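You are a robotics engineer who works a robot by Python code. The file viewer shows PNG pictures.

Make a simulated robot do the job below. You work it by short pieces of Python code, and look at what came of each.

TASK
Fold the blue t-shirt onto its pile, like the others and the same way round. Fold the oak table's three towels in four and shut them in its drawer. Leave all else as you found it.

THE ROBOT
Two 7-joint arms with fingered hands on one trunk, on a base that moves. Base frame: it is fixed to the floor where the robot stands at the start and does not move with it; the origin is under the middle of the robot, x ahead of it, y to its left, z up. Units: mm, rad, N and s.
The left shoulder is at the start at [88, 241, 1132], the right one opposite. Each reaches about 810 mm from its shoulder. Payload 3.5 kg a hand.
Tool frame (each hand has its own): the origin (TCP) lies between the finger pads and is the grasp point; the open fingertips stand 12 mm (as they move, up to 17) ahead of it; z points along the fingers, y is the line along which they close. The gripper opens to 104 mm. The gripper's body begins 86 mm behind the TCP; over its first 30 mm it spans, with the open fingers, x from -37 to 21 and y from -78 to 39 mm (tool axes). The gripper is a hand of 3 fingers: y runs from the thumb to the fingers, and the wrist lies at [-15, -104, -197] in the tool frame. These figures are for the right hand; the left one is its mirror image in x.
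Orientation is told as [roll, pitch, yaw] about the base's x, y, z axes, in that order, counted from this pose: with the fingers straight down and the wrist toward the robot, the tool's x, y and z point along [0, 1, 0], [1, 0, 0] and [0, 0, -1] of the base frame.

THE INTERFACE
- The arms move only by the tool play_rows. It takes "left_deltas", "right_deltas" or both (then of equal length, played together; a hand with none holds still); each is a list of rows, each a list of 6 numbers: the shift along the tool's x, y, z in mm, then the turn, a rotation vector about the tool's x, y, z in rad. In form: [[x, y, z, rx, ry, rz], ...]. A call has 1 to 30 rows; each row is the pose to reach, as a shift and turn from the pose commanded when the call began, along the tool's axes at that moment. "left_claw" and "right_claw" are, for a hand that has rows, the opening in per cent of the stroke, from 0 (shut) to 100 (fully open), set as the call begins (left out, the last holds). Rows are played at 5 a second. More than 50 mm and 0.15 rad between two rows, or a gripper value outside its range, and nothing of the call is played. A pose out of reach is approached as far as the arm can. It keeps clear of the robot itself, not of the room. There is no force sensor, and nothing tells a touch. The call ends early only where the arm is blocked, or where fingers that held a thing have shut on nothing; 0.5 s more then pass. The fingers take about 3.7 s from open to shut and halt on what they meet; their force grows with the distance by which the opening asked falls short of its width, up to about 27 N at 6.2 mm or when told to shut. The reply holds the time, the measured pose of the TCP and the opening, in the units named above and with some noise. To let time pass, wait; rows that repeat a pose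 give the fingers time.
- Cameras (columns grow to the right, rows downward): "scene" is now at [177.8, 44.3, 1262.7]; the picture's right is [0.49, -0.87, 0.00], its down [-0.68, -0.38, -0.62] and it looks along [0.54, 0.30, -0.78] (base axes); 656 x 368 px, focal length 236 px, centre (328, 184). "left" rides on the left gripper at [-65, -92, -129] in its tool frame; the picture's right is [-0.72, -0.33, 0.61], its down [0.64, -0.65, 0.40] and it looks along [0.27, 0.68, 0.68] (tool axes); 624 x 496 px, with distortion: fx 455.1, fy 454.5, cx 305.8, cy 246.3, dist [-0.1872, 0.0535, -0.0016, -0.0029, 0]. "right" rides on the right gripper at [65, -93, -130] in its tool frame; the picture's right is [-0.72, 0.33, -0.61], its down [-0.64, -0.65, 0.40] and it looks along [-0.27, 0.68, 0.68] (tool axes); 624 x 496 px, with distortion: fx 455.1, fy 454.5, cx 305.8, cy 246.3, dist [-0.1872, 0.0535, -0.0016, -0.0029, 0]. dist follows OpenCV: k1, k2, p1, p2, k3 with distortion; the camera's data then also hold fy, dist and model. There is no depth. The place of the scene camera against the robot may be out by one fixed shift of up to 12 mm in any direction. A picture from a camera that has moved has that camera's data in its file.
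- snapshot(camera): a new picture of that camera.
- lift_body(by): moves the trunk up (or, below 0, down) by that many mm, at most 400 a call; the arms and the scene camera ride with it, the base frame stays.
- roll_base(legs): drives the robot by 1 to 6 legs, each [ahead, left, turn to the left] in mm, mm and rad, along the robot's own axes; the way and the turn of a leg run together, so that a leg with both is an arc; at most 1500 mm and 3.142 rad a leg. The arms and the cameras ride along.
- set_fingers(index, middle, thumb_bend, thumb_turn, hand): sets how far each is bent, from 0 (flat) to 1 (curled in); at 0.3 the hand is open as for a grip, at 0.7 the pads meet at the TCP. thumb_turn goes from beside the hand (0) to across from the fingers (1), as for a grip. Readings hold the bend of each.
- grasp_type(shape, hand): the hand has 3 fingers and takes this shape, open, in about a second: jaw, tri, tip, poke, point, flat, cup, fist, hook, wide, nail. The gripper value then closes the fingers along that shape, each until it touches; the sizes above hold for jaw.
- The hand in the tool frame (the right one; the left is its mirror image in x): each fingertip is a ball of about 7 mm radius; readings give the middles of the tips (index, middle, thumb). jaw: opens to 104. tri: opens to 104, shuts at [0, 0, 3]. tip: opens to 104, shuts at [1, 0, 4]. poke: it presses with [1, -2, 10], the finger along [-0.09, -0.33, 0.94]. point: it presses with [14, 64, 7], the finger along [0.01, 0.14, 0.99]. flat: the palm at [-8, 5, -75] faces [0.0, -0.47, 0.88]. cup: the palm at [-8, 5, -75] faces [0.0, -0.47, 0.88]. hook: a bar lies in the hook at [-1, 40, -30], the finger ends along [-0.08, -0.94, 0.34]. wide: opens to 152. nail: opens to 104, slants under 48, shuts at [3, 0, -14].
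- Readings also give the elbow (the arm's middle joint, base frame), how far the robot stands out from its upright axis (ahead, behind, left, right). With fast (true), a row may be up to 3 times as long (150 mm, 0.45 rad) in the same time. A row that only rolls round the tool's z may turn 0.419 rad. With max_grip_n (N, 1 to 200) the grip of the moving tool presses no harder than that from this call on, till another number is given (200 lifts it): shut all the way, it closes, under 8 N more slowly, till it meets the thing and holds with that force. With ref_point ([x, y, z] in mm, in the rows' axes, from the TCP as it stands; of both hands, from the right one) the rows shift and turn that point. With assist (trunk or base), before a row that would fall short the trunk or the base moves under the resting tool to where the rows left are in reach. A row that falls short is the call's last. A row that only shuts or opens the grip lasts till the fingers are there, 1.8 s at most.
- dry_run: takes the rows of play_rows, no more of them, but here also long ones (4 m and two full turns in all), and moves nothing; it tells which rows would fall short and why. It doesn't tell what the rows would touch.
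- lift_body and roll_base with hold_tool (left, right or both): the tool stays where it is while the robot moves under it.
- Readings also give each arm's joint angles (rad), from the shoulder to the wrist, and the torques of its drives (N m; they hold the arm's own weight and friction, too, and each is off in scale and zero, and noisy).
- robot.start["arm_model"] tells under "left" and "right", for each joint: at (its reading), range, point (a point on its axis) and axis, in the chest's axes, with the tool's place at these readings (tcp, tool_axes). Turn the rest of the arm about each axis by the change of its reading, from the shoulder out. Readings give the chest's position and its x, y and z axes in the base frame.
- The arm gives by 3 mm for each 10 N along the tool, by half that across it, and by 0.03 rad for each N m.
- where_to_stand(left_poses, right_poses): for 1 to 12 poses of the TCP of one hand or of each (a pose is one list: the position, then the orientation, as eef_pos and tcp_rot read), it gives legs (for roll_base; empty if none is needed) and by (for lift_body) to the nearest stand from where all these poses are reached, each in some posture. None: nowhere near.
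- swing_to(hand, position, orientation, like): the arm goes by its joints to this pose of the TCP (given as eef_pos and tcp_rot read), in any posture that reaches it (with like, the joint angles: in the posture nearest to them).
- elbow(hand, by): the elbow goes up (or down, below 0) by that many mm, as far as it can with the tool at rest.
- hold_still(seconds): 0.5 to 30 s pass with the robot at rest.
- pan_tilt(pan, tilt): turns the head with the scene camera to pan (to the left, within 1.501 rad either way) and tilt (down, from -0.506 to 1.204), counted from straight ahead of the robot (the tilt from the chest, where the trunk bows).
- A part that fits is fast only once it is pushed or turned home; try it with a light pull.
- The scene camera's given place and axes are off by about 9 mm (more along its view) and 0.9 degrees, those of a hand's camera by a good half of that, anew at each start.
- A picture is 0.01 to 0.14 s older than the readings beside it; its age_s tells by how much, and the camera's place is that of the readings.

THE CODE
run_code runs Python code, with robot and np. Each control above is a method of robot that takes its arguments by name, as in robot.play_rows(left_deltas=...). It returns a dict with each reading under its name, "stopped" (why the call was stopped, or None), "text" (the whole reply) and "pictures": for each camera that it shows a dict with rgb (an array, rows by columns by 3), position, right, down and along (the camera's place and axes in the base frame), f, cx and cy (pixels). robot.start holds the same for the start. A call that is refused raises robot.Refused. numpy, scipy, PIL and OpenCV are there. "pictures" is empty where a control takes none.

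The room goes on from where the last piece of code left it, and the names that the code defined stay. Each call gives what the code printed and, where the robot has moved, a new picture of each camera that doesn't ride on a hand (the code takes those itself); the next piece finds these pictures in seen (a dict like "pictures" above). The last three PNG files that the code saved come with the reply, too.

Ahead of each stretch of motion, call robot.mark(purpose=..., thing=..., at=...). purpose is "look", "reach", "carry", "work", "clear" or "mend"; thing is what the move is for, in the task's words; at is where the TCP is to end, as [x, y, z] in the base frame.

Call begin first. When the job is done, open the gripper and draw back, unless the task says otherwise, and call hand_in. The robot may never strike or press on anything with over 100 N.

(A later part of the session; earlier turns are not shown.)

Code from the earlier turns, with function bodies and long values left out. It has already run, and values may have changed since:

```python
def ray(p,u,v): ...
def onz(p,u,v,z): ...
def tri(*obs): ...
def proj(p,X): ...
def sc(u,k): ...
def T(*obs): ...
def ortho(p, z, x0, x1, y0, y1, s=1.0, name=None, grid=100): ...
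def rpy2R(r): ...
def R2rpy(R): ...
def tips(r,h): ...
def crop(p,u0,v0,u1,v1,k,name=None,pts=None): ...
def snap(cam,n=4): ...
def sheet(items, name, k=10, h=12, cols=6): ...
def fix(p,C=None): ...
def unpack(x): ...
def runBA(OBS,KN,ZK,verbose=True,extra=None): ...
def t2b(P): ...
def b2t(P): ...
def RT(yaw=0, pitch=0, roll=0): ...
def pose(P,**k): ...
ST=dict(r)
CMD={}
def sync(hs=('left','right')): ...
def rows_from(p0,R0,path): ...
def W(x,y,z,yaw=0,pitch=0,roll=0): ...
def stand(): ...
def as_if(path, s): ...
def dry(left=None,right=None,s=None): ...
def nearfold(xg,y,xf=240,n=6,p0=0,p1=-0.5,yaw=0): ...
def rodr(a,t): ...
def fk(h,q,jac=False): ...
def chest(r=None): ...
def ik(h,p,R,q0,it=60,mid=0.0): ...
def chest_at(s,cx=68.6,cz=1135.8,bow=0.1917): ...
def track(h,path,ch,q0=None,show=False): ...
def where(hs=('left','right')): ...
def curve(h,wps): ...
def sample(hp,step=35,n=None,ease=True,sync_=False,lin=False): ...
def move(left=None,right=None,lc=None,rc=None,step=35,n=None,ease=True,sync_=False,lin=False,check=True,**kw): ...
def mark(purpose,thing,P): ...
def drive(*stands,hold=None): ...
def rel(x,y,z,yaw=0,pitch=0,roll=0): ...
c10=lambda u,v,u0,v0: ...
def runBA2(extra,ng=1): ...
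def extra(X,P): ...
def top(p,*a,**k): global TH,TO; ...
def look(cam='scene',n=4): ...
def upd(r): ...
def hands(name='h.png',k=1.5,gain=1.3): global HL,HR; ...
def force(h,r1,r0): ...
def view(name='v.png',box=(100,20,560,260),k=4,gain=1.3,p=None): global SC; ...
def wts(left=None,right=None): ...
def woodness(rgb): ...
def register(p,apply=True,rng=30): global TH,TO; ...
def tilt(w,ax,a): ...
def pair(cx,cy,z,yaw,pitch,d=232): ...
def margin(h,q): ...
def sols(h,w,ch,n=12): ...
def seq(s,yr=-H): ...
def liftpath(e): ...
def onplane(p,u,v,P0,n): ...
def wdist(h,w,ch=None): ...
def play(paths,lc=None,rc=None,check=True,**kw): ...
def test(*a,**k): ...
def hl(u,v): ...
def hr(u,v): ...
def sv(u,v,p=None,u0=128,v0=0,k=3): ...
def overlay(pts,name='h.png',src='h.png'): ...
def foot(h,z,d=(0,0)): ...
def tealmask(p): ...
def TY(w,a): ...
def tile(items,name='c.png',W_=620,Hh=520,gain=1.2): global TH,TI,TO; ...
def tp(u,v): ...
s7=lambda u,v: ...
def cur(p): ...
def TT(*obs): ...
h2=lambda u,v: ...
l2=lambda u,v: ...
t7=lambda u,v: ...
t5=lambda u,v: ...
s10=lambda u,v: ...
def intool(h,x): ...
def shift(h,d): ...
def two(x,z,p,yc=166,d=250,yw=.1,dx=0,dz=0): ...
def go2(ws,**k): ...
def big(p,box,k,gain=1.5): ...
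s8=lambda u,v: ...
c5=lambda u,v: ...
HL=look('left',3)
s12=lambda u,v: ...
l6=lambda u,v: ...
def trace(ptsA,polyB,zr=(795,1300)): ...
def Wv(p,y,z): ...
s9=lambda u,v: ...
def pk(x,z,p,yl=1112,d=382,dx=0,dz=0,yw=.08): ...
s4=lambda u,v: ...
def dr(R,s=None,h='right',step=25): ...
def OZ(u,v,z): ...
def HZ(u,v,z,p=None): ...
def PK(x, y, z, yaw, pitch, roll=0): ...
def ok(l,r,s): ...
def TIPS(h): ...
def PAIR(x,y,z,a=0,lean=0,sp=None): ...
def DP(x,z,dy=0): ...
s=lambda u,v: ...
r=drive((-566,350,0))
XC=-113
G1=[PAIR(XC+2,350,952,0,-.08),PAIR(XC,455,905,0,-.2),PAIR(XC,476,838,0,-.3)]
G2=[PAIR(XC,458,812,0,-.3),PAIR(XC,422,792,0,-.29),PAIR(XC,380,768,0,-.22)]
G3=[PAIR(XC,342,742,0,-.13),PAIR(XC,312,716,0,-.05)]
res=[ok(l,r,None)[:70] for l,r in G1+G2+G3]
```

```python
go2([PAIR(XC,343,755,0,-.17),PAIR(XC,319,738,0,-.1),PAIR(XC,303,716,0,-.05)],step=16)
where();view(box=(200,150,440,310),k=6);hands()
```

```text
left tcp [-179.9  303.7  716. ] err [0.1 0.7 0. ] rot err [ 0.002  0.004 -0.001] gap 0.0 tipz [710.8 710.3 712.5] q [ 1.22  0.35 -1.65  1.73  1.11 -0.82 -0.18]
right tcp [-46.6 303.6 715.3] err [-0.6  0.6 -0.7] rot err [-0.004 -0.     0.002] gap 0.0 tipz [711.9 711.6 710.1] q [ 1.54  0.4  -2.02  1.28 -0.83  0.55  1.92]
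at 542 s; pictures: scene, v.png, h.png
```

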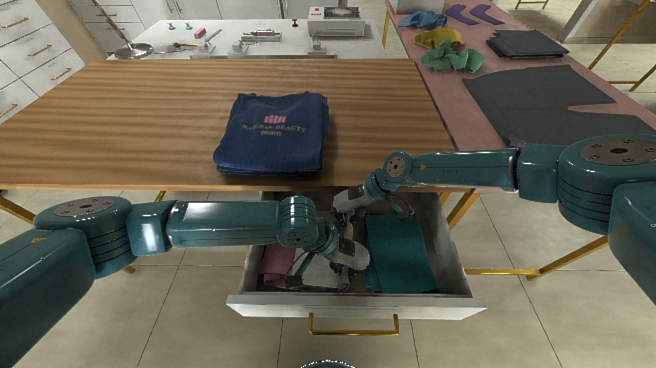

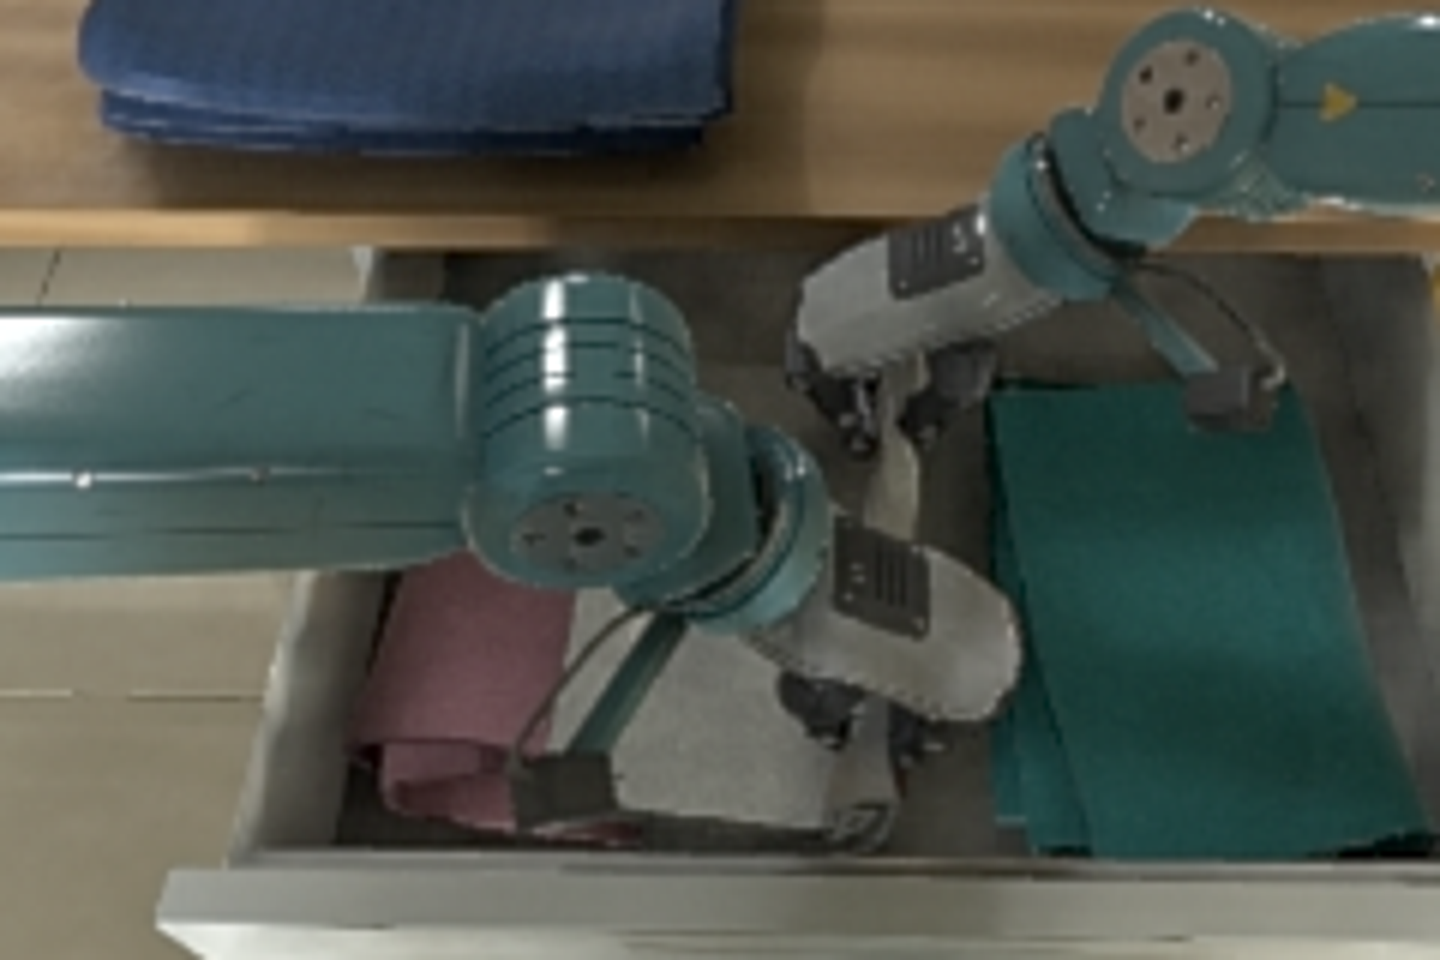

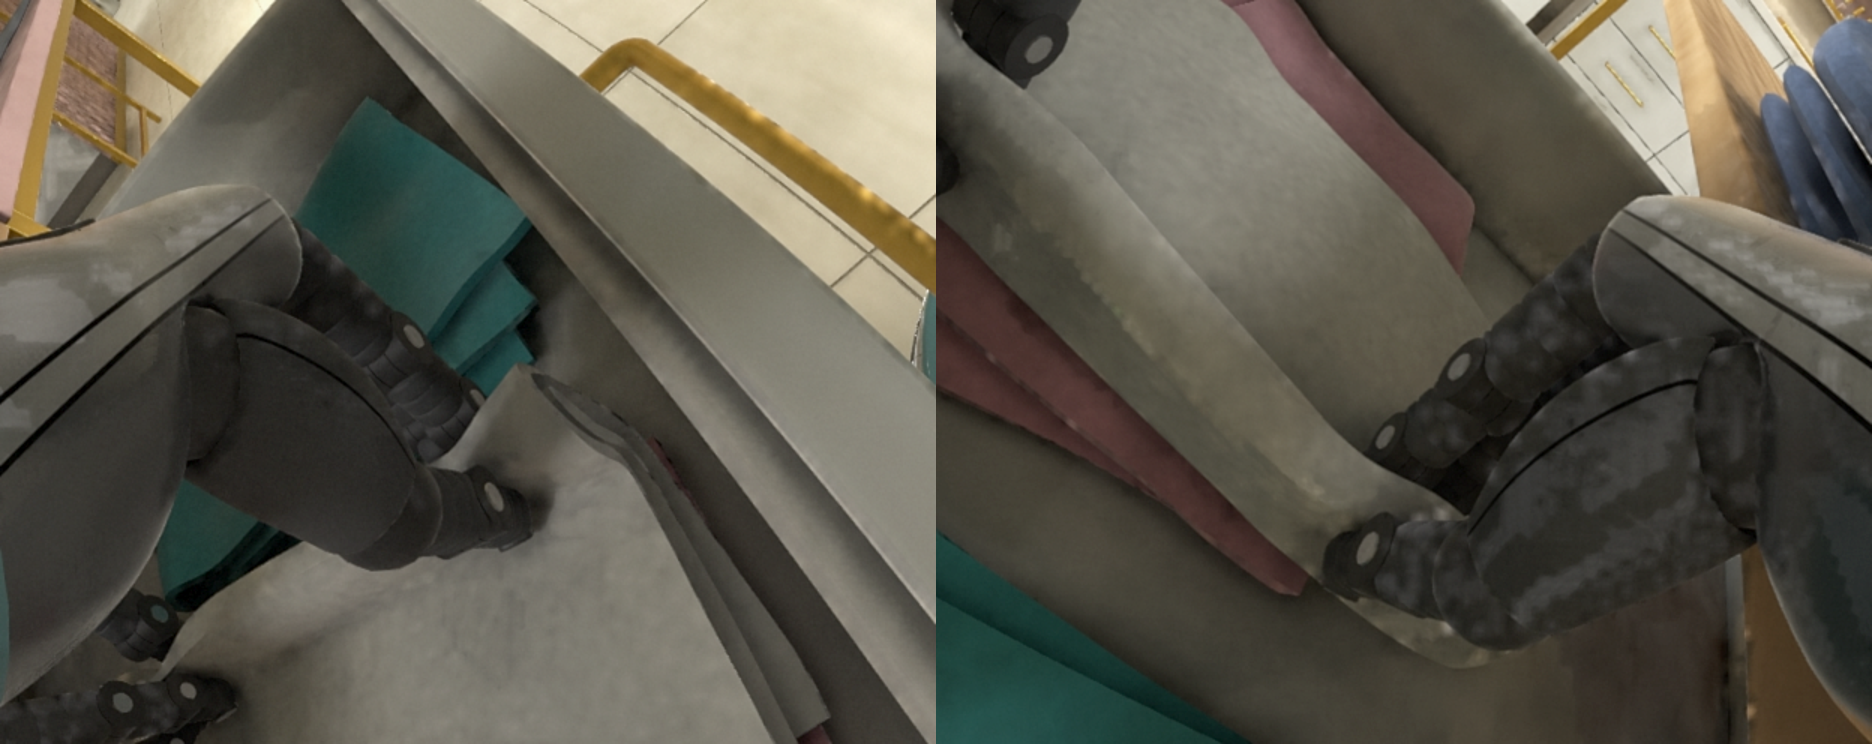

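```python
mark('clear','grey towel',[-200,400,870])
l,r=PAIR(XC,302,720,0,-.04)
move(left=[l],right=[r],lc=24,rc=24,n=4)
l1,r1=PAIR(XC,301,765,0,-.03)
move(left=[l1,W(-185,350,840,-1.5,0),W(-190,470,885,-1.3,.05)],right=[r1,W(-75,275,840,1.5,0),W(-150,215,875,1.3,.1)],step=30,sync_=True)
where();view(box=(220,170,480,330),k=6);hands()
```

```text
left tcp [-190.   469.8  885.4] err [-0.  -0.2  0.4] rot err [-0.002  0.002 -0.   ] gap 26.9 tipz [882.7 882.4 882.4] q [ 1.38  1.08 -1.37  2.37  1.38 -0.9  -0.05]
right tcp [-150.   215.2  875.2] err [0.  0.2 0.2] rot err [-0.001 -0.002  0.003] gap 26.1 tipz [872.7 873.1 869.8] q [ 2.35  0.83 -2.57  2.22 -1.23  0.18  2.74]
at 547 s; pictures: scene, v.png, h.png
```

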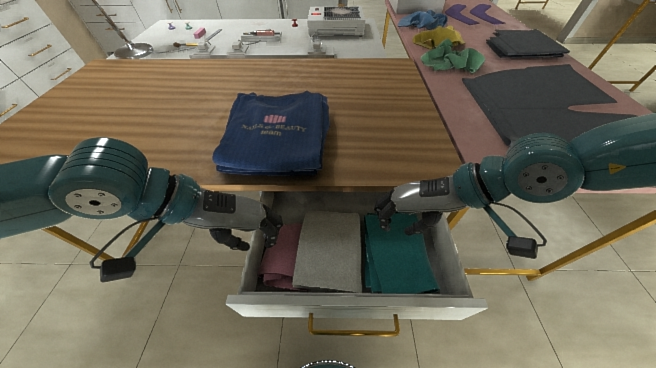

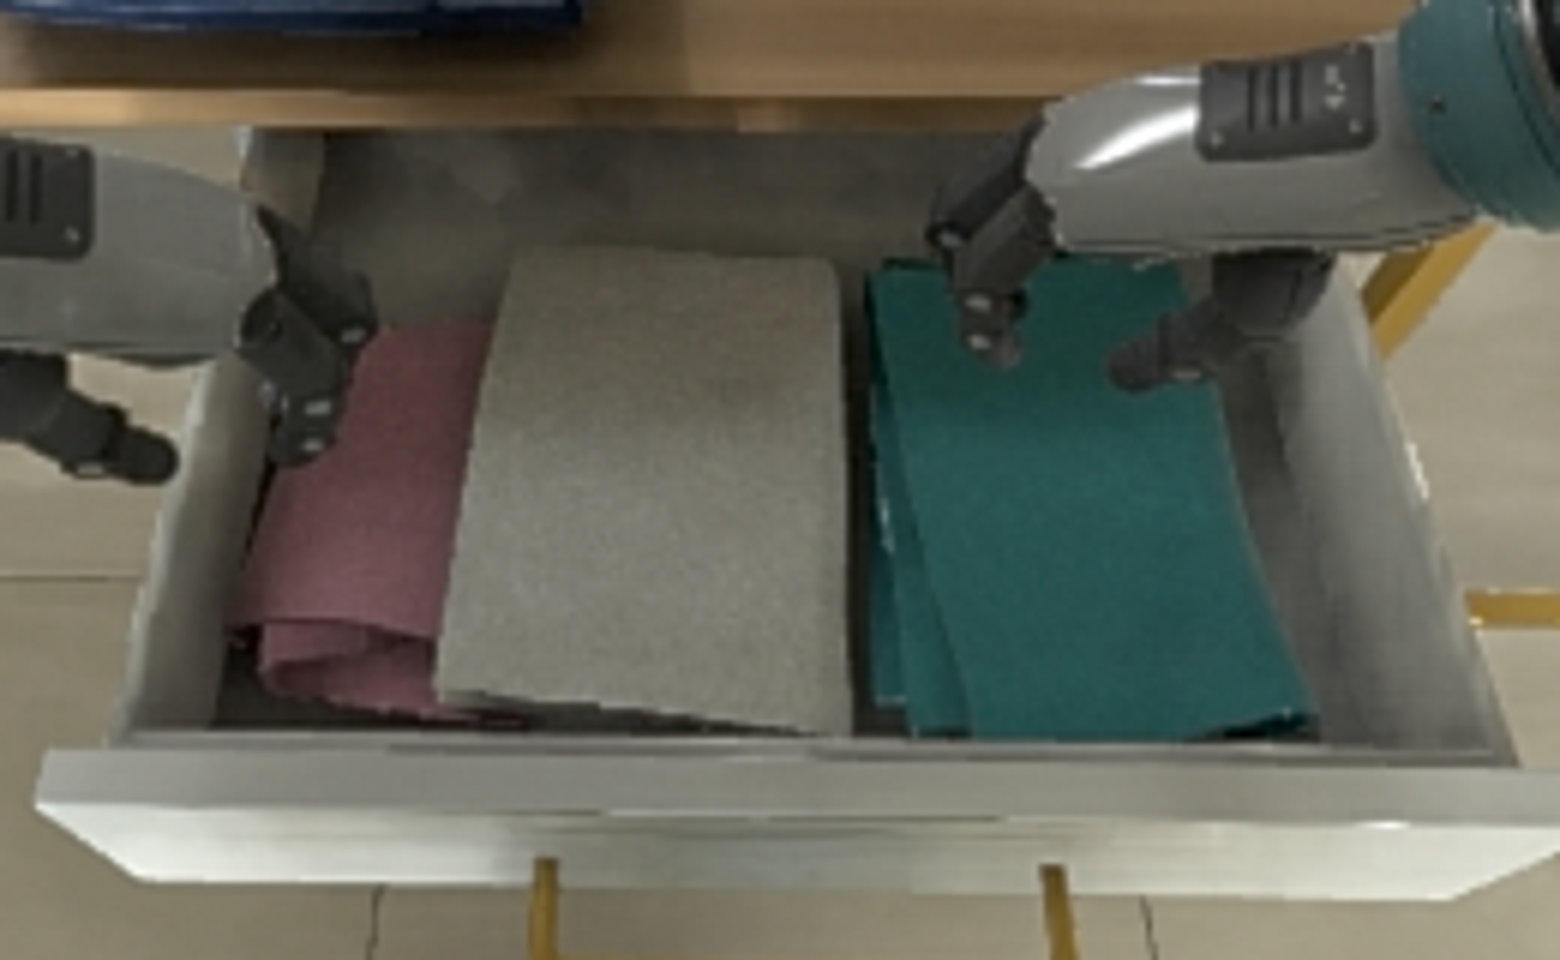

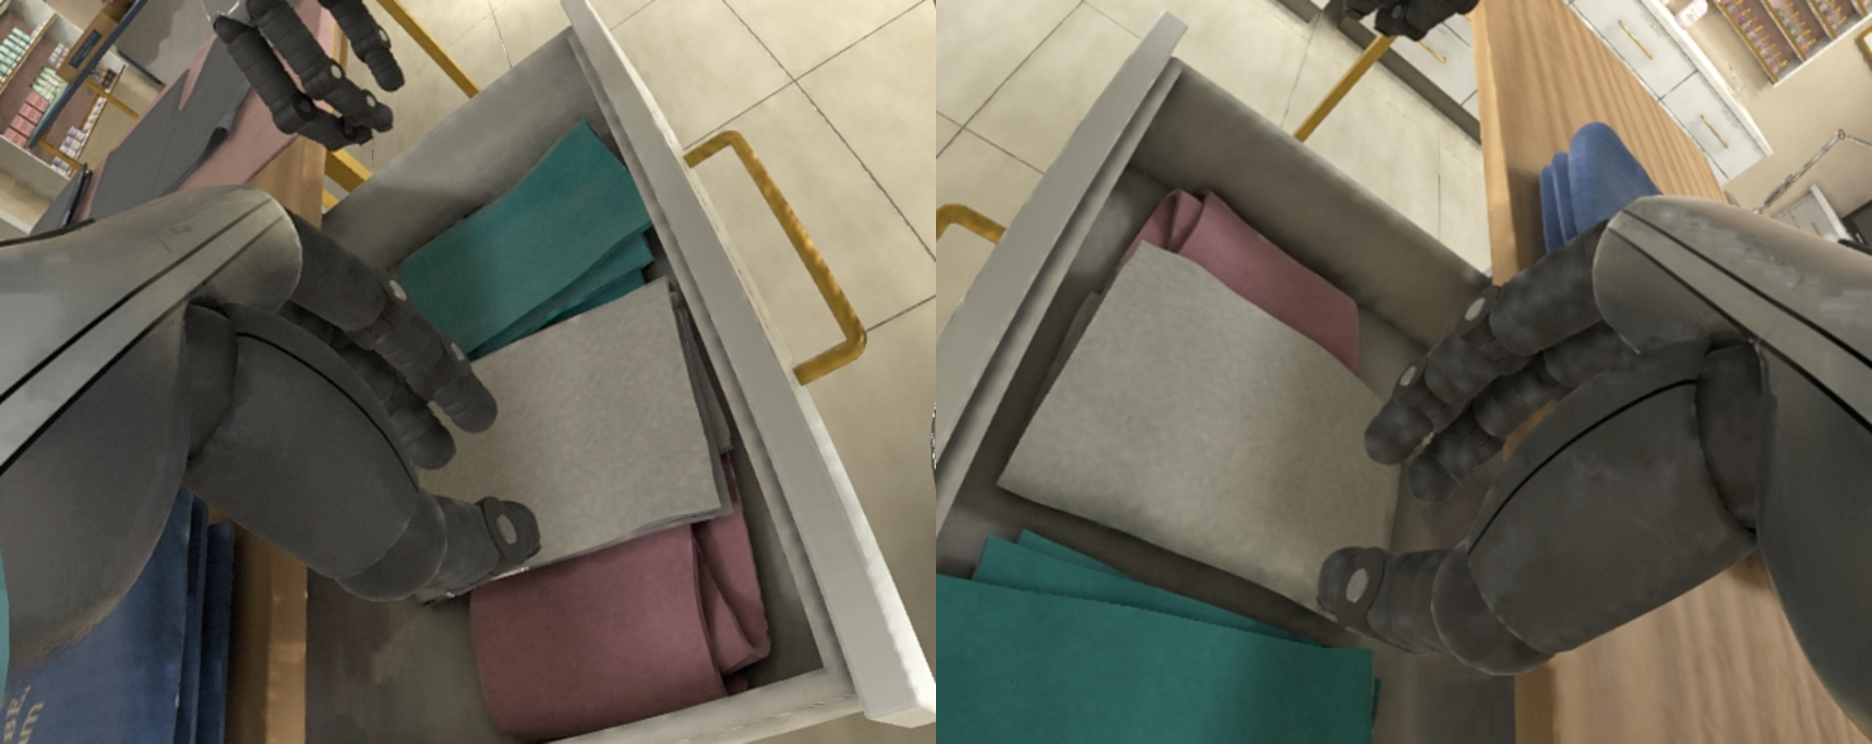

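```python
s=lambda u,v:sv(u,v,None,220,170,6)
print('top corner',TT(hl(720,516),hr(1143,240),s(437,690)))
print('bottom corner',TT(hl(730,452),hr(1093,293)))
print('fold near',TT(hl(668,277),hr(999,484)))
print('far',TT(hl(415,597),s(517,250)))
big(HL,(250,150,540,450),4,gain=1.8).save('b.png')
print(stand())
for S in (None,(-620,345,0),(-690,325,0)):
    print(S,[ok(None,w,S)[:90] for w in (W(-335,250,800,.9,.6),W(-335,250,715,.7,.7),W(-300,252,698,.6,.6),W(-23,252,698,.6,.6))])
```

```text
top corner (array([-203.6,  431.2,  699.5]), [1.2, 2.2, 2.9])
bottom corner (array([-213.9,  394.4,  682.4]), [1.4, 1.4])
fold near (array([-217.3,  268.4,  686.3]), [2.0, 2.0])
far (array([ -8.3, 413.1, 702.5]), [0.5, 0.5])
[-559.1856  344.6036    0.0123]
None ['right hand would fall short: row 1 (row 1: joint 4 at its end (1 is at the shoulder); shor', 'ok', 'ok', 'ok']
(-620, 345, 0) ['ok', 'ok', 'ok', 'ok']
(-690, 325, 0) ['ok', 'ok', 'ok', 'ok']
at 547 s; pictures: scene, b.png
```

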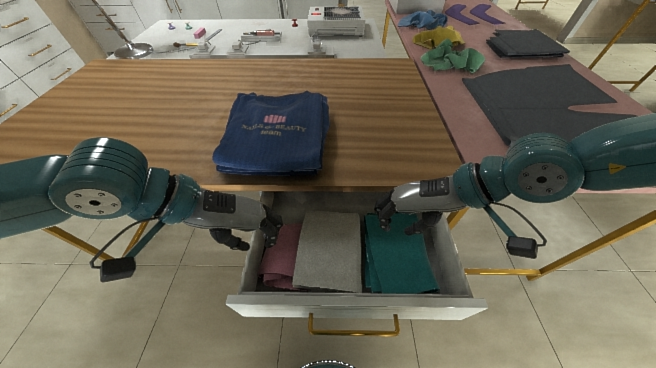

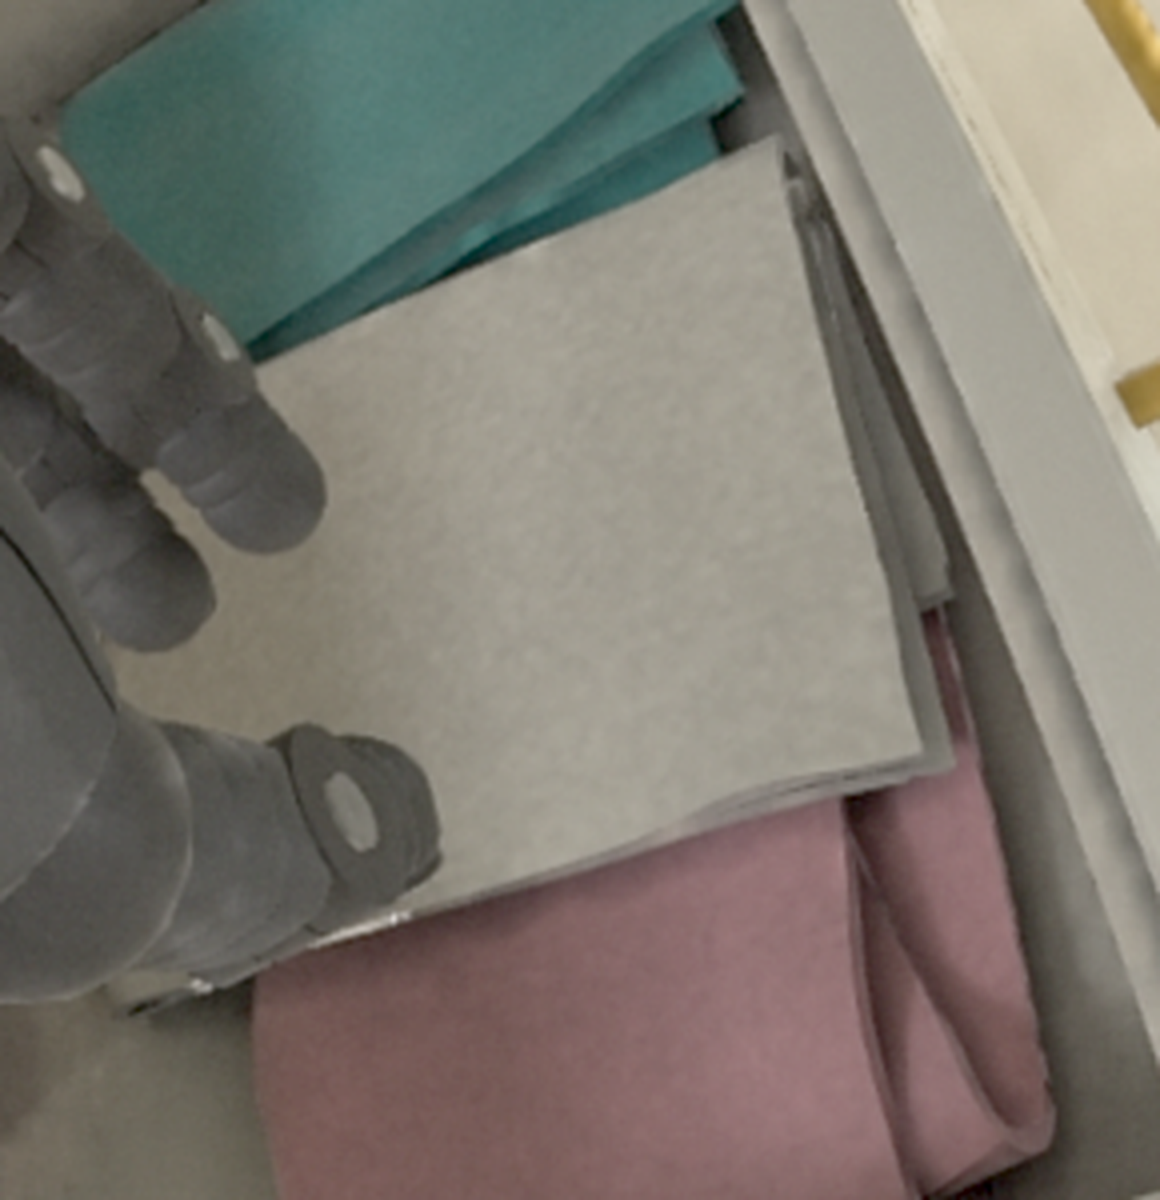

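```python
view(box=(220,250,480,368),k=6)
s=lambda u,v:sv(u,v,None,220,250,6)
print('left corner',TT(hl(858,342),hr(953,211)))
for z in (701,): print(HZ(735,138,z),HZ(858,342,z),HZ(800,240,z))
for yaw,p,y in((.55,.62,250),(.45,.62,245),(.35,.6,240)):
    z=np.array([np.sin(p)*np.cos(yaw),np.sin(p)*np.sin(yaw),-np.cos(p)]);g=np.array([-298,y,701.])+z*5;a=g-z*34
    path=[W(-250,235,850,1.15,.45),W(-305,240,815,.95,.7),W(-318,240,770,.75,.72),W(*a,yaw+.08,p+.04),W(*g,yaw,p),W(*(g+[285,0,0]),yaw,p)]
    print(yaw,g.round(),dr(path,step=35)[:230])
```

```text
left corner (array([-294.9,  380.7,  702.9]), [2.5, 2.5])
[-298.  206.  701.] [-297.  379.  701.] [-298.  306.  701.]
0.55 [-296.  252.  697.] right hand would fall short: row 6, 7, 8, 9, 10, 11, 12 (row 6: joint 4 at its end (1 is at the shoulder); short by 25.0 mm and 0.105 rad; another posture of the arm reaches the last pose; with assist the robot looks for a place f
0.45 [-295.  246.  697.] right hand would fall short: row 6, 7, 8, 9, 10, 11, 12, 13 (row 6: joint 4 at its end (1 is at the shoulder); short by 23.0 mm and 0.087 rad; another posture of the arm reaches the last pose; with assist the robot looks for a pla
0.35 [-295.  241.  697.] right hand would fall short: row 6, 7, 8, 9, 10, 11, 12, 13, 14 (row 6: joint 4 at its end (1 is at the shoulder); short by 21.0 mm and 0.087 rad; another posture of the arm reaches the last pose; with assist the robot looks for a
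at 547 s; pictures: scene, v.png
```

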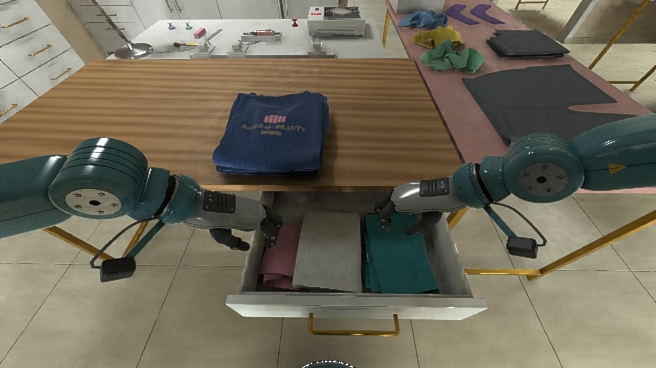

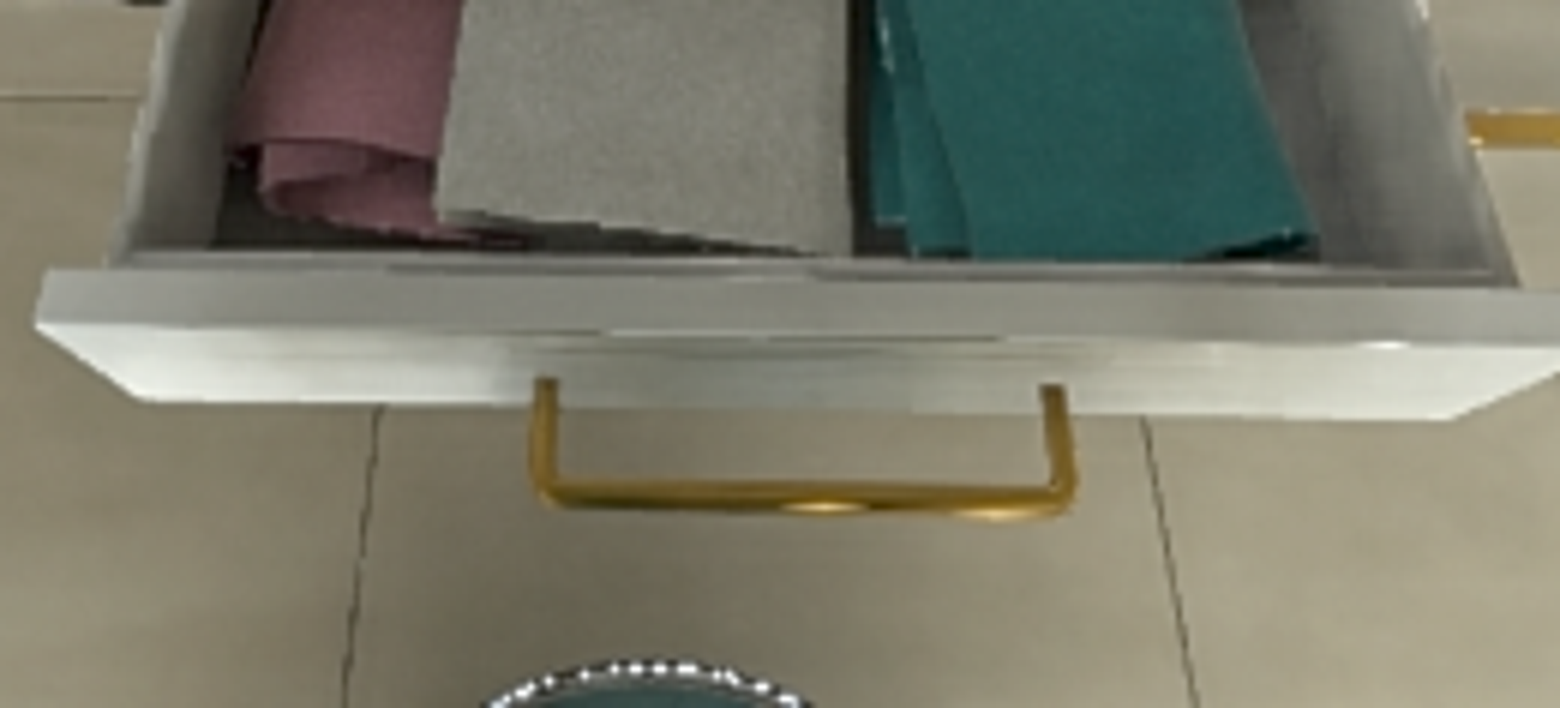

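```python
mark('reach','drawer',[-296,252,697])
r=drive((-692,328,0));print(r['stopped'])
view(box=(200,150,480,330),k=5);register(SC);sync();print(stand());where()
path=[W(-305,228,835,.95,.5),W(-316,246,780,.65,.68),W(-314,250,730,.2,.57)]
t=dr(path+[W(-296,252,697,.08,.55),W(-10,252,697,.08,.55)],step=35);print(t[:200])
if 'every row' in t:
    move(right=path,rc=29,step=26)
    where();hands()
    print([HZ(u,v,701) for u,v in((1200,450),)])
```

```text
stand [-692.459  326.506   -0.004]
None
reg [-1.1433 -0.2487  0.0011] {'far': (70, -2.6), 'near': (47, -3.0), 'left': (25, -2.4), 'right': (35, -0.6)}
[-691.3051  327.829    -0.0048]
left tcp [-317.7  449.   885.8] err [0. 0. 0.] rot err [0. 0. 0.] gap 26.9 tipz [883.1 882.8 882.9] q [ 1.39  1.08 -1.37  2.37  1.39 -0.91 -0.06]
right tcp [-281.4  193.6  875.3] err [0. 0. 0.] rot err [0. 0. 0.] gap 26.1 tipz [872.8 873.2 869.9] q [ 2.35  0.83 -2.57  2.22 -1.22  0.18  2.74]
right hand would fall short: row 15, 16, 17, 18, 19, 20, 21, 22, 23, 24, 25, 26, 27, 28 (row 15: the arm would meet the robot's body; short by 9.0 mm and 0.07 rad; another posture of the arm reaches t
at 548 s; pictures: scene, v.png
```

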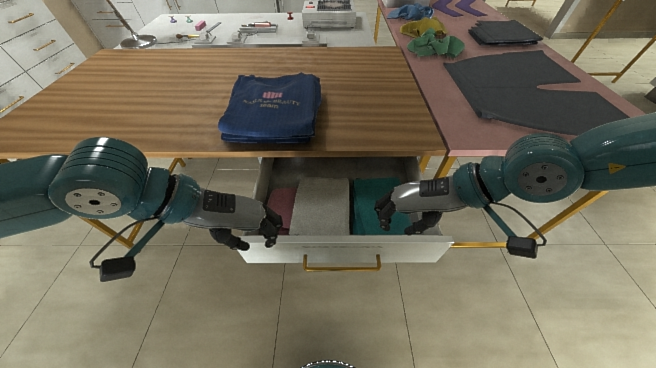

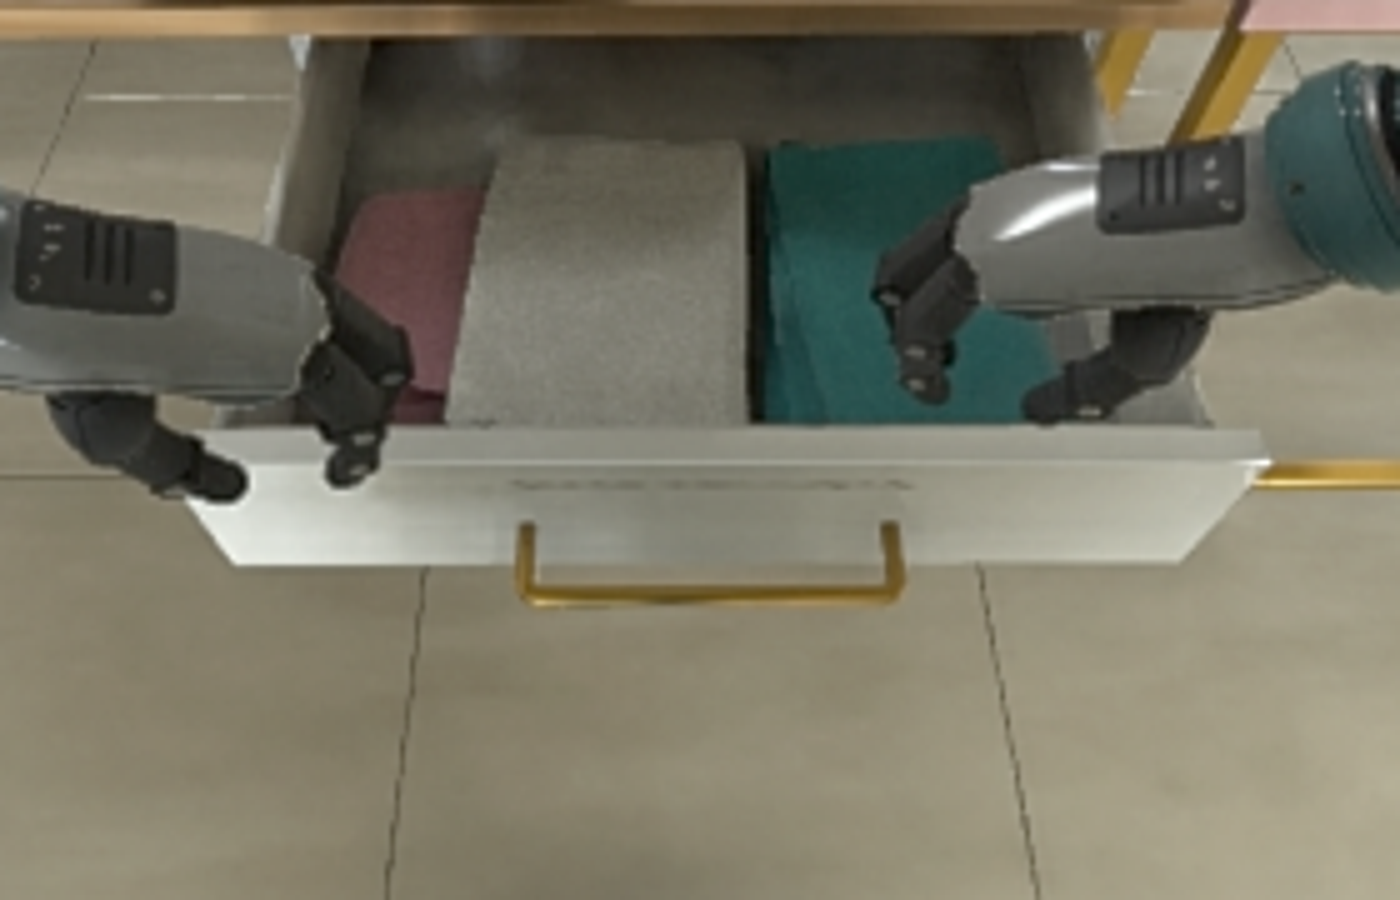

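```python
for yaw,p,y in((.2,.55,248),(.3,.55,248),(.3,.6,240),(.4,.6,245),(.15,.5,238)):
    z=np.array([np.sin(p)*np.cos(yaw),np.sin(p)*np.sin(yaw),-np.cos(p)]);g=np.array([-297,y,701.])+z*5;a=g-z*36
    path=[W(-303,215,835,.95,.5),W(-315,232,780,.68,.66),W(*a,yaw+.1,p+.02),W(*g,yaw,p)]
    print(yaw,p,g.round(),dr(path,step=22)[:130],'|',dr(path+[W(*(g+[288,0,0]),yaw,p)],step=40)[:130])
```

```text
0.2 0.55 [-294.  249.  697.] right hand would fall short: row 21, 22, 23, 24, 25 (row 21: the arm would meet the robot's body; short by 7.0 mm and 0.035 rad; a | right hand would fall short: row 13, 14, 15, 16, 17, 18, 19, 20, 21, 22, 23 (row 13: the arm would meet the robot's body; short by
0.3 0.55 [-295.  249.  697.] right hand would fall short: row 22, 23, 24 (row 22: the arm would meet the robot's body; short by 6.0 mm and 0.017 rad; another p | right hand would fall short: row 13, 14, 15, 16, 17, 18, 19, 20, 21, 22 (row 13: the arm would meet the robot's body; short by 21.
0.3 0.6 [-294.  241.  697.] every row is in reach | right hand would fall short: row 14, 15, 16, 17, 18, 19, 20, 21, 22 (row 14: the arm would meet the robot's body; short by 28.0 mm
0.4 0.6 [-294.  246.  697.] every row is in reach | every row is in reach
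0.15 0.5 [-295.  238.  697.] right hand would fall short: row 22, 23, 24, 25, 26, 27 (row 22: the arm would meet the robot's body; short by 8.0 mm and 0.052 ra | right hand would fall short: row 13, 14, 15, 16, 17, 18, 19, 20, 21, 22, 23, 24 (row 13: the arm would meet the robot's body; shor
at 548 s; pictures: scene
```

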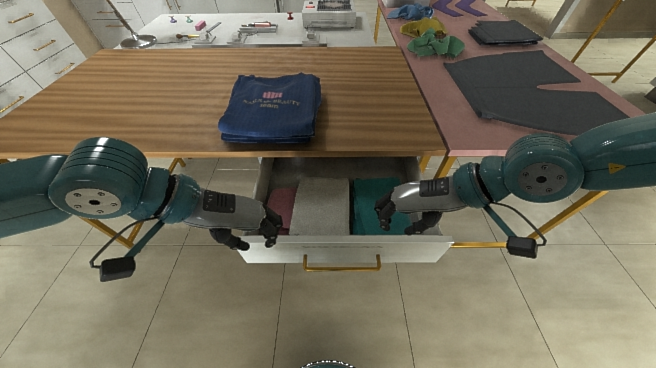

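```python
yaw,p=.42,.6
zv=np.array([np.sin(p)*np.cos(yaw),np.sin(p)*np.sin(yaw),-np.cos(p)]);g=np.array([-297,245,701.])+zv*5;a=g-zv*36
move(right=[W(-303,215,835,.95,.5),W(-315,232,780,.68,.66),W(*a,yaw+.08,p+.02)],rc=28,step=26)
where();hands();print(b2t(ST['right_elbow']).round())
overlay([[-297,y,701] for y in range(215,385,20)])
```

```text
left tcp [-317.8  449.   885.5] err [-0.1  0.  -0.3] rot err [0. 0. 0.] gap 26.9 tipz [882.8 882.5 882.6] q [ 1.38  1.08 -1.37  2.37  1.39 -0.91 -0.06]
right tcp [-313.4  238.   726.3] err [-0.4  0.1 -0.3] rot err [-0.     0.003  0.001] gap 29.2 tipz [736.1 735.5 710.8] q [-0.4   0.13 -0.23  2.13 -2.44  0.35  2.38]
[-749.   56.  868.]
at 554 s; pictures: scene, h.png
```

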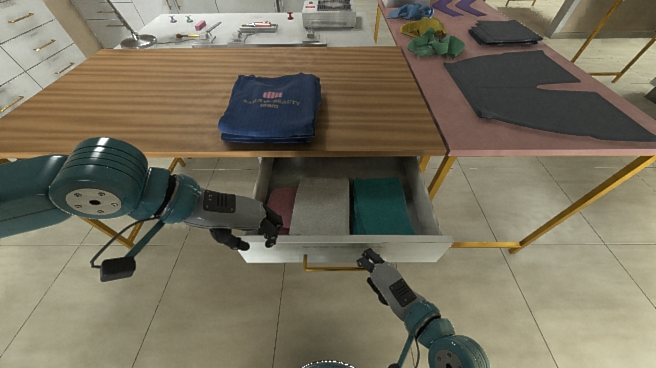

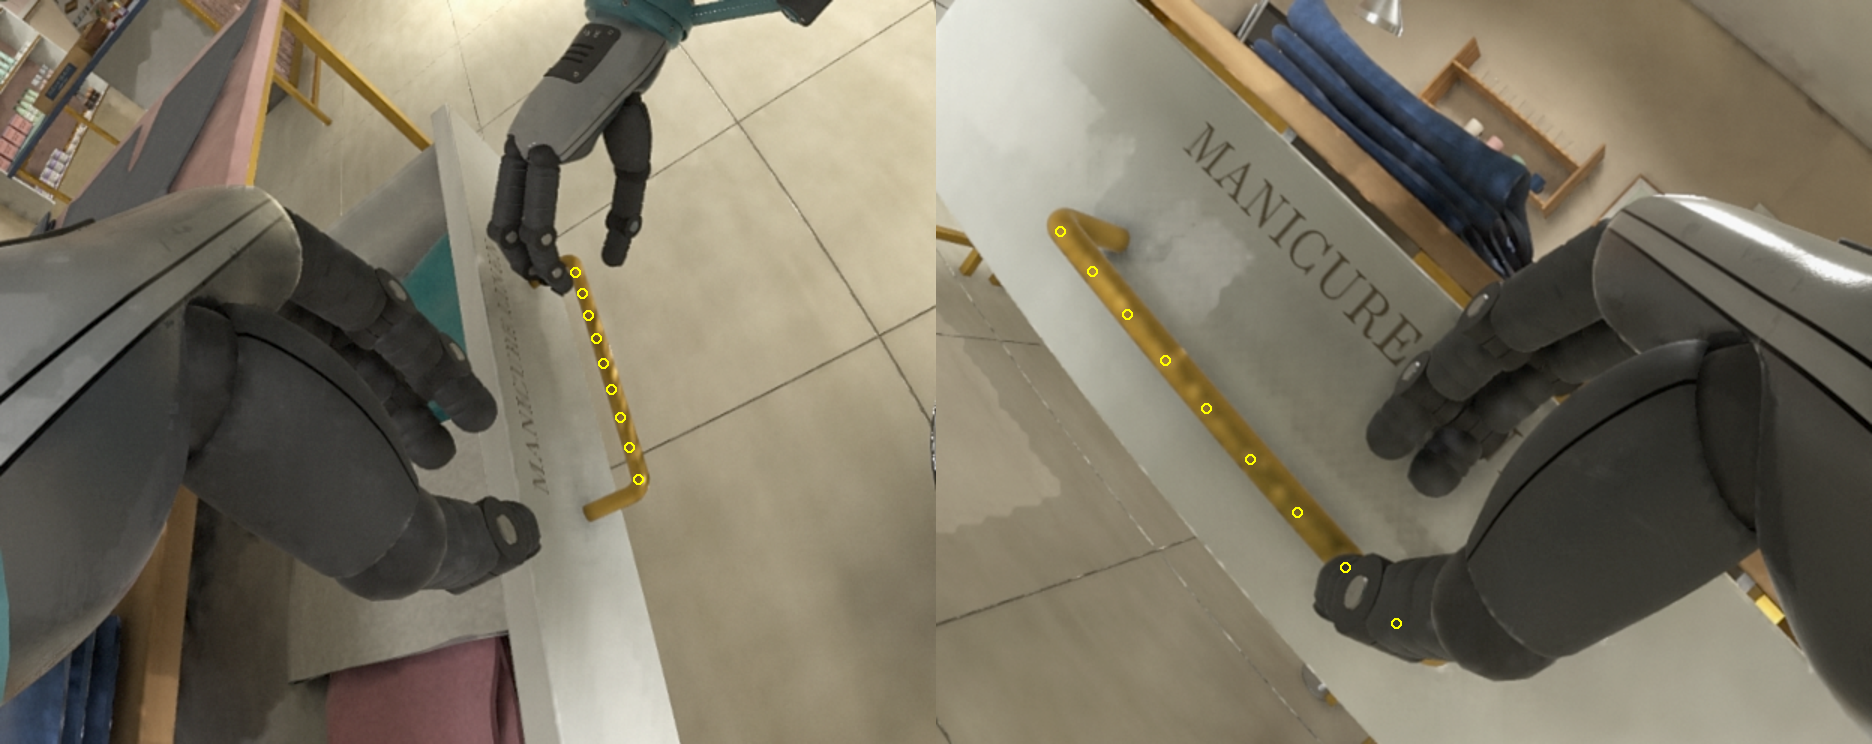

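```python
g=g+np.array([0,0,.5])
move(right=[W(*g,yaw,p)],step=14)
move(right=[W(*g,yaw,p)],rc=0,n=6)
where();print(b2t(np.array(tips(ST,'right'))).round(1));B0=dict(ST)
mark('work','drawer',[-20,247,697])
move(right=[W(*(g+[255,0,0]),yaw,p)],step=22)
where();print(b2t(np.array(tips(ST,'right'))).round(1));hands();view(box=(200,120,480,280),k=6)
```

```text
left tcp [-317.2  448.9  885.4] err [ 0.5 -0.1 -0.4] rot err [ 0.    -0.002 -0.   ] gap 26.9 tipz [882.7 882.4 882.5] q [ 1.38  1.08 -1.37  2.37  1.39 -0.91 -0.06]
right tcp [-293.6  245.7  692.7] err [ 0.9 -0.5 -4.7] rot err [0.007 0.001 0.002] gap 1.6 tipz [694.7 691.  690.3] q [-0.35  0.   -0.22  1.99 -2.5   0.3   2.34]
[[-288.1  253.8  694.7]
 [-290.6  236.4  691. ]
 [-296.8  246.3  690.3]]
left tcp [-318.3  448.9  885.8] err [-0.7 -0.1  0. ] rot err [0. 0. 0.] gap 26.9 tipz [883.1 882.8 882.9] q [ 1.39  1.08 -1.37  2.37  1.39 -0.91 -0.06]
right tcp [-47.7 248.  690. ] err [-8.3  1.9 -7.4] rot err [ 0.007  0.005 -0.004] gap 0.8 tipz [689.4 688.4 685.2] q [ 0.49  0.01 -0.26  1.18 -2.39  0.3   2.44]
[[-48.  253.8 689.4]
 [-48.3 235.6 688.4]
 [-52.4 247.6 685.2]]
at 562 s; pictures: scene, h.png, v.png
```

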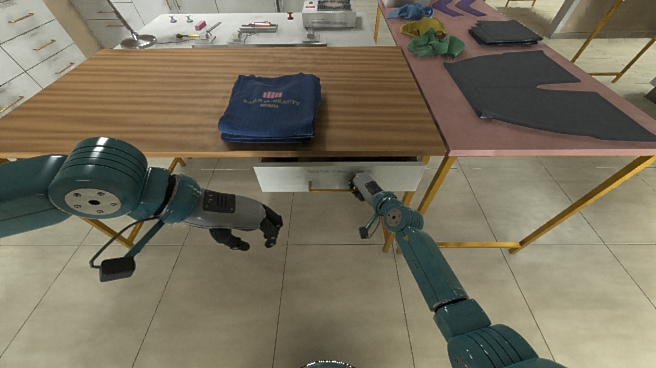

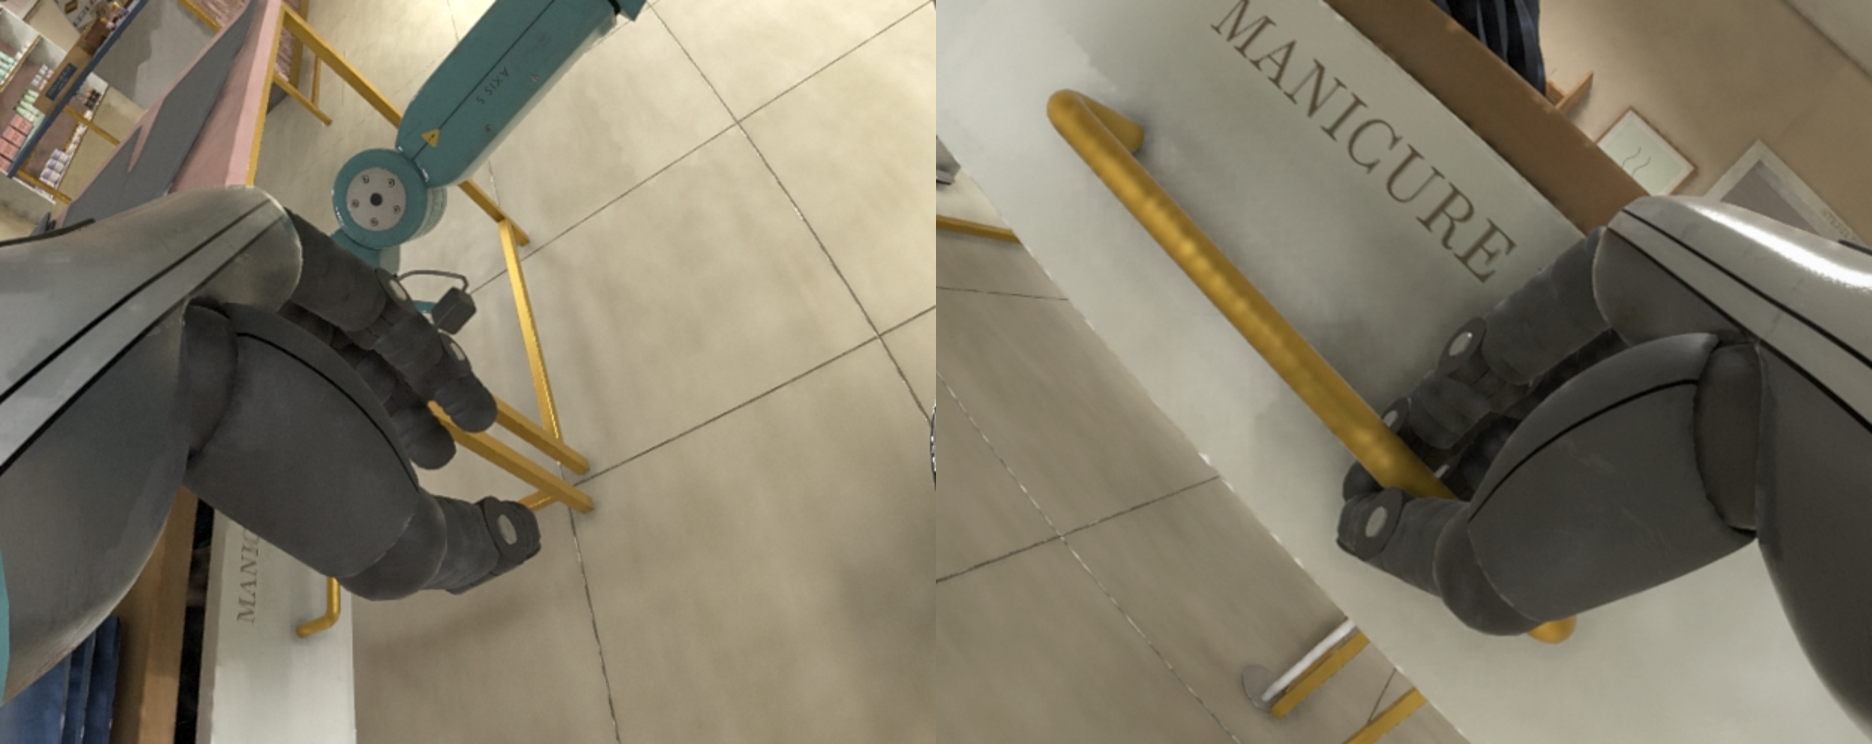

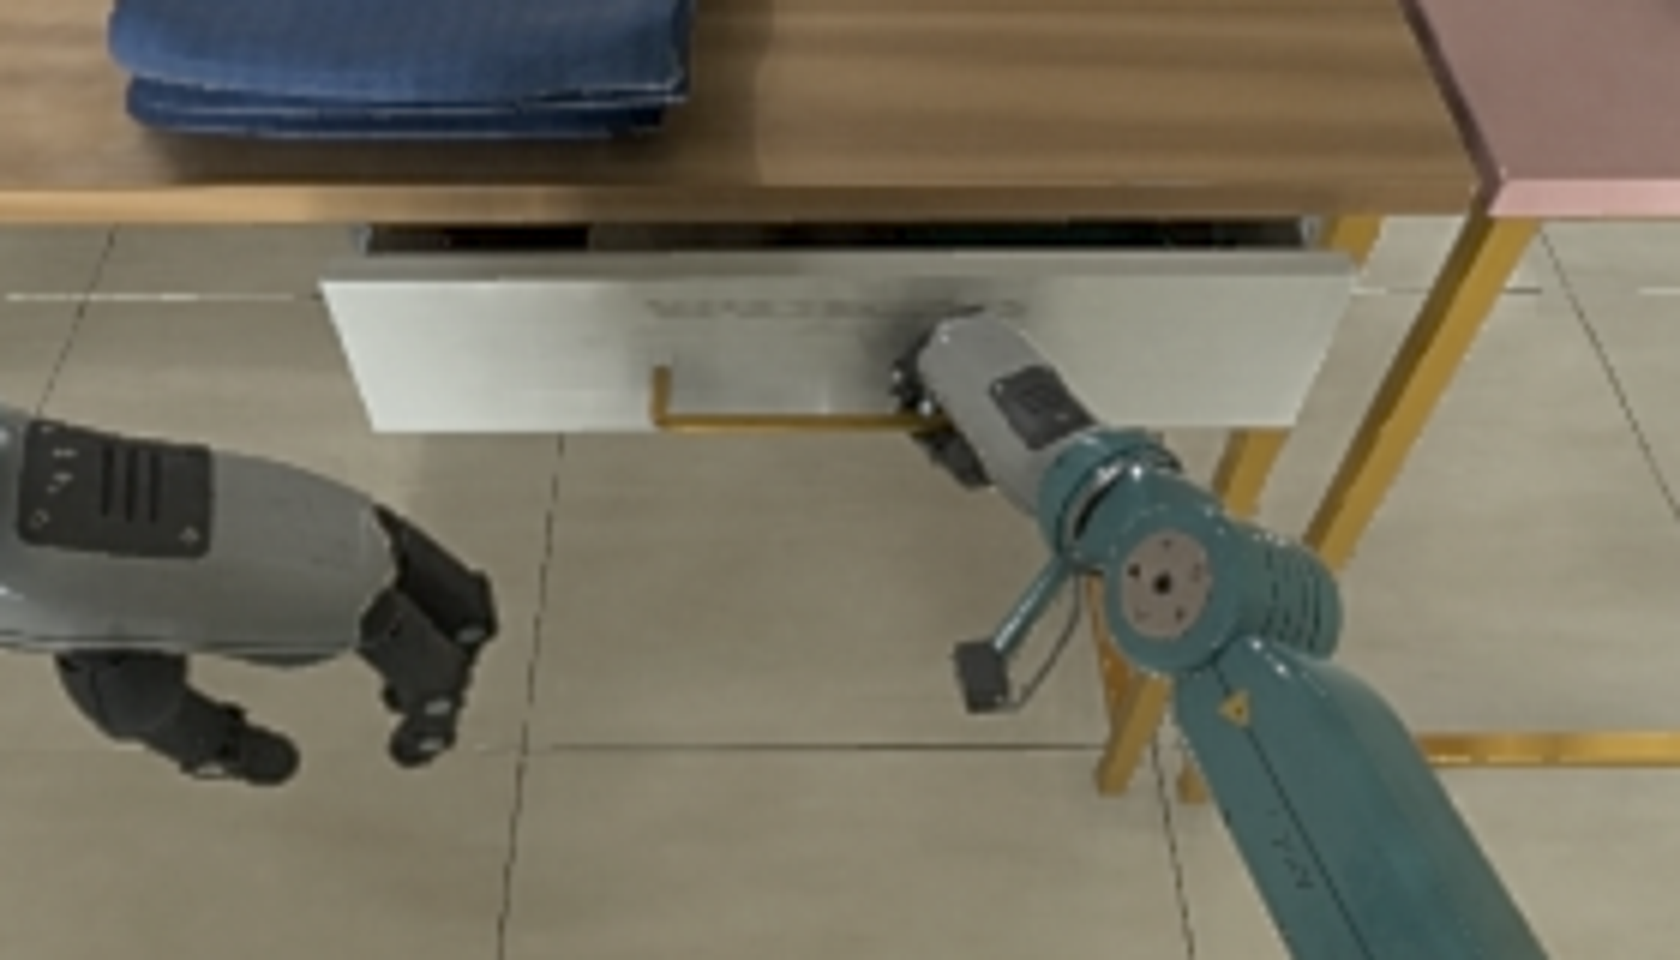

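```python
where();print(stand())
s=lambda u,v:sv(u,v,None,200,120,6)
print('bar corner',TT(hl(333,622),hr(1066,106),s(661,425)))
print('post',TT(hl(301,632),hr(1135,136),s(661,369)))
print('cmd',b2t(CMD['right'][0]).round(1),g)
```

```text
left tcp [-318.3  448.9  885.8] err [-0.7 -0.1  0. ] rot err [0. 0. 0.] gap 26.9 tipz [883.1 882.8 882.9] q [ 1.39  1.08 -1.37  2.37  1.39 -0.91 -0.06]
right tcp [-47.7 248.  690. ] err [-8.3  1.9 -7.4] rot err [ 0.007  0.005 -0.004] gap 0.8 tipz [689.4 688.4 685.2] q [ 0.49  0.01 -0.26  1.18 -2.39  0.3   2.44]
[-689.247   326.3579   -0.0048]
bar corner (array([-58. , 382.1, 699.9]), [1.4, 3.1, 1.9])
post (array([-25. , 382.6, 701.7]), [1.6, 1.9, 1.6])
cmd [-39.4 246.2 697.4] [-294.4222  246.1512  697.3733]
at 562 s; pictures: none, as the robot has not moved
```

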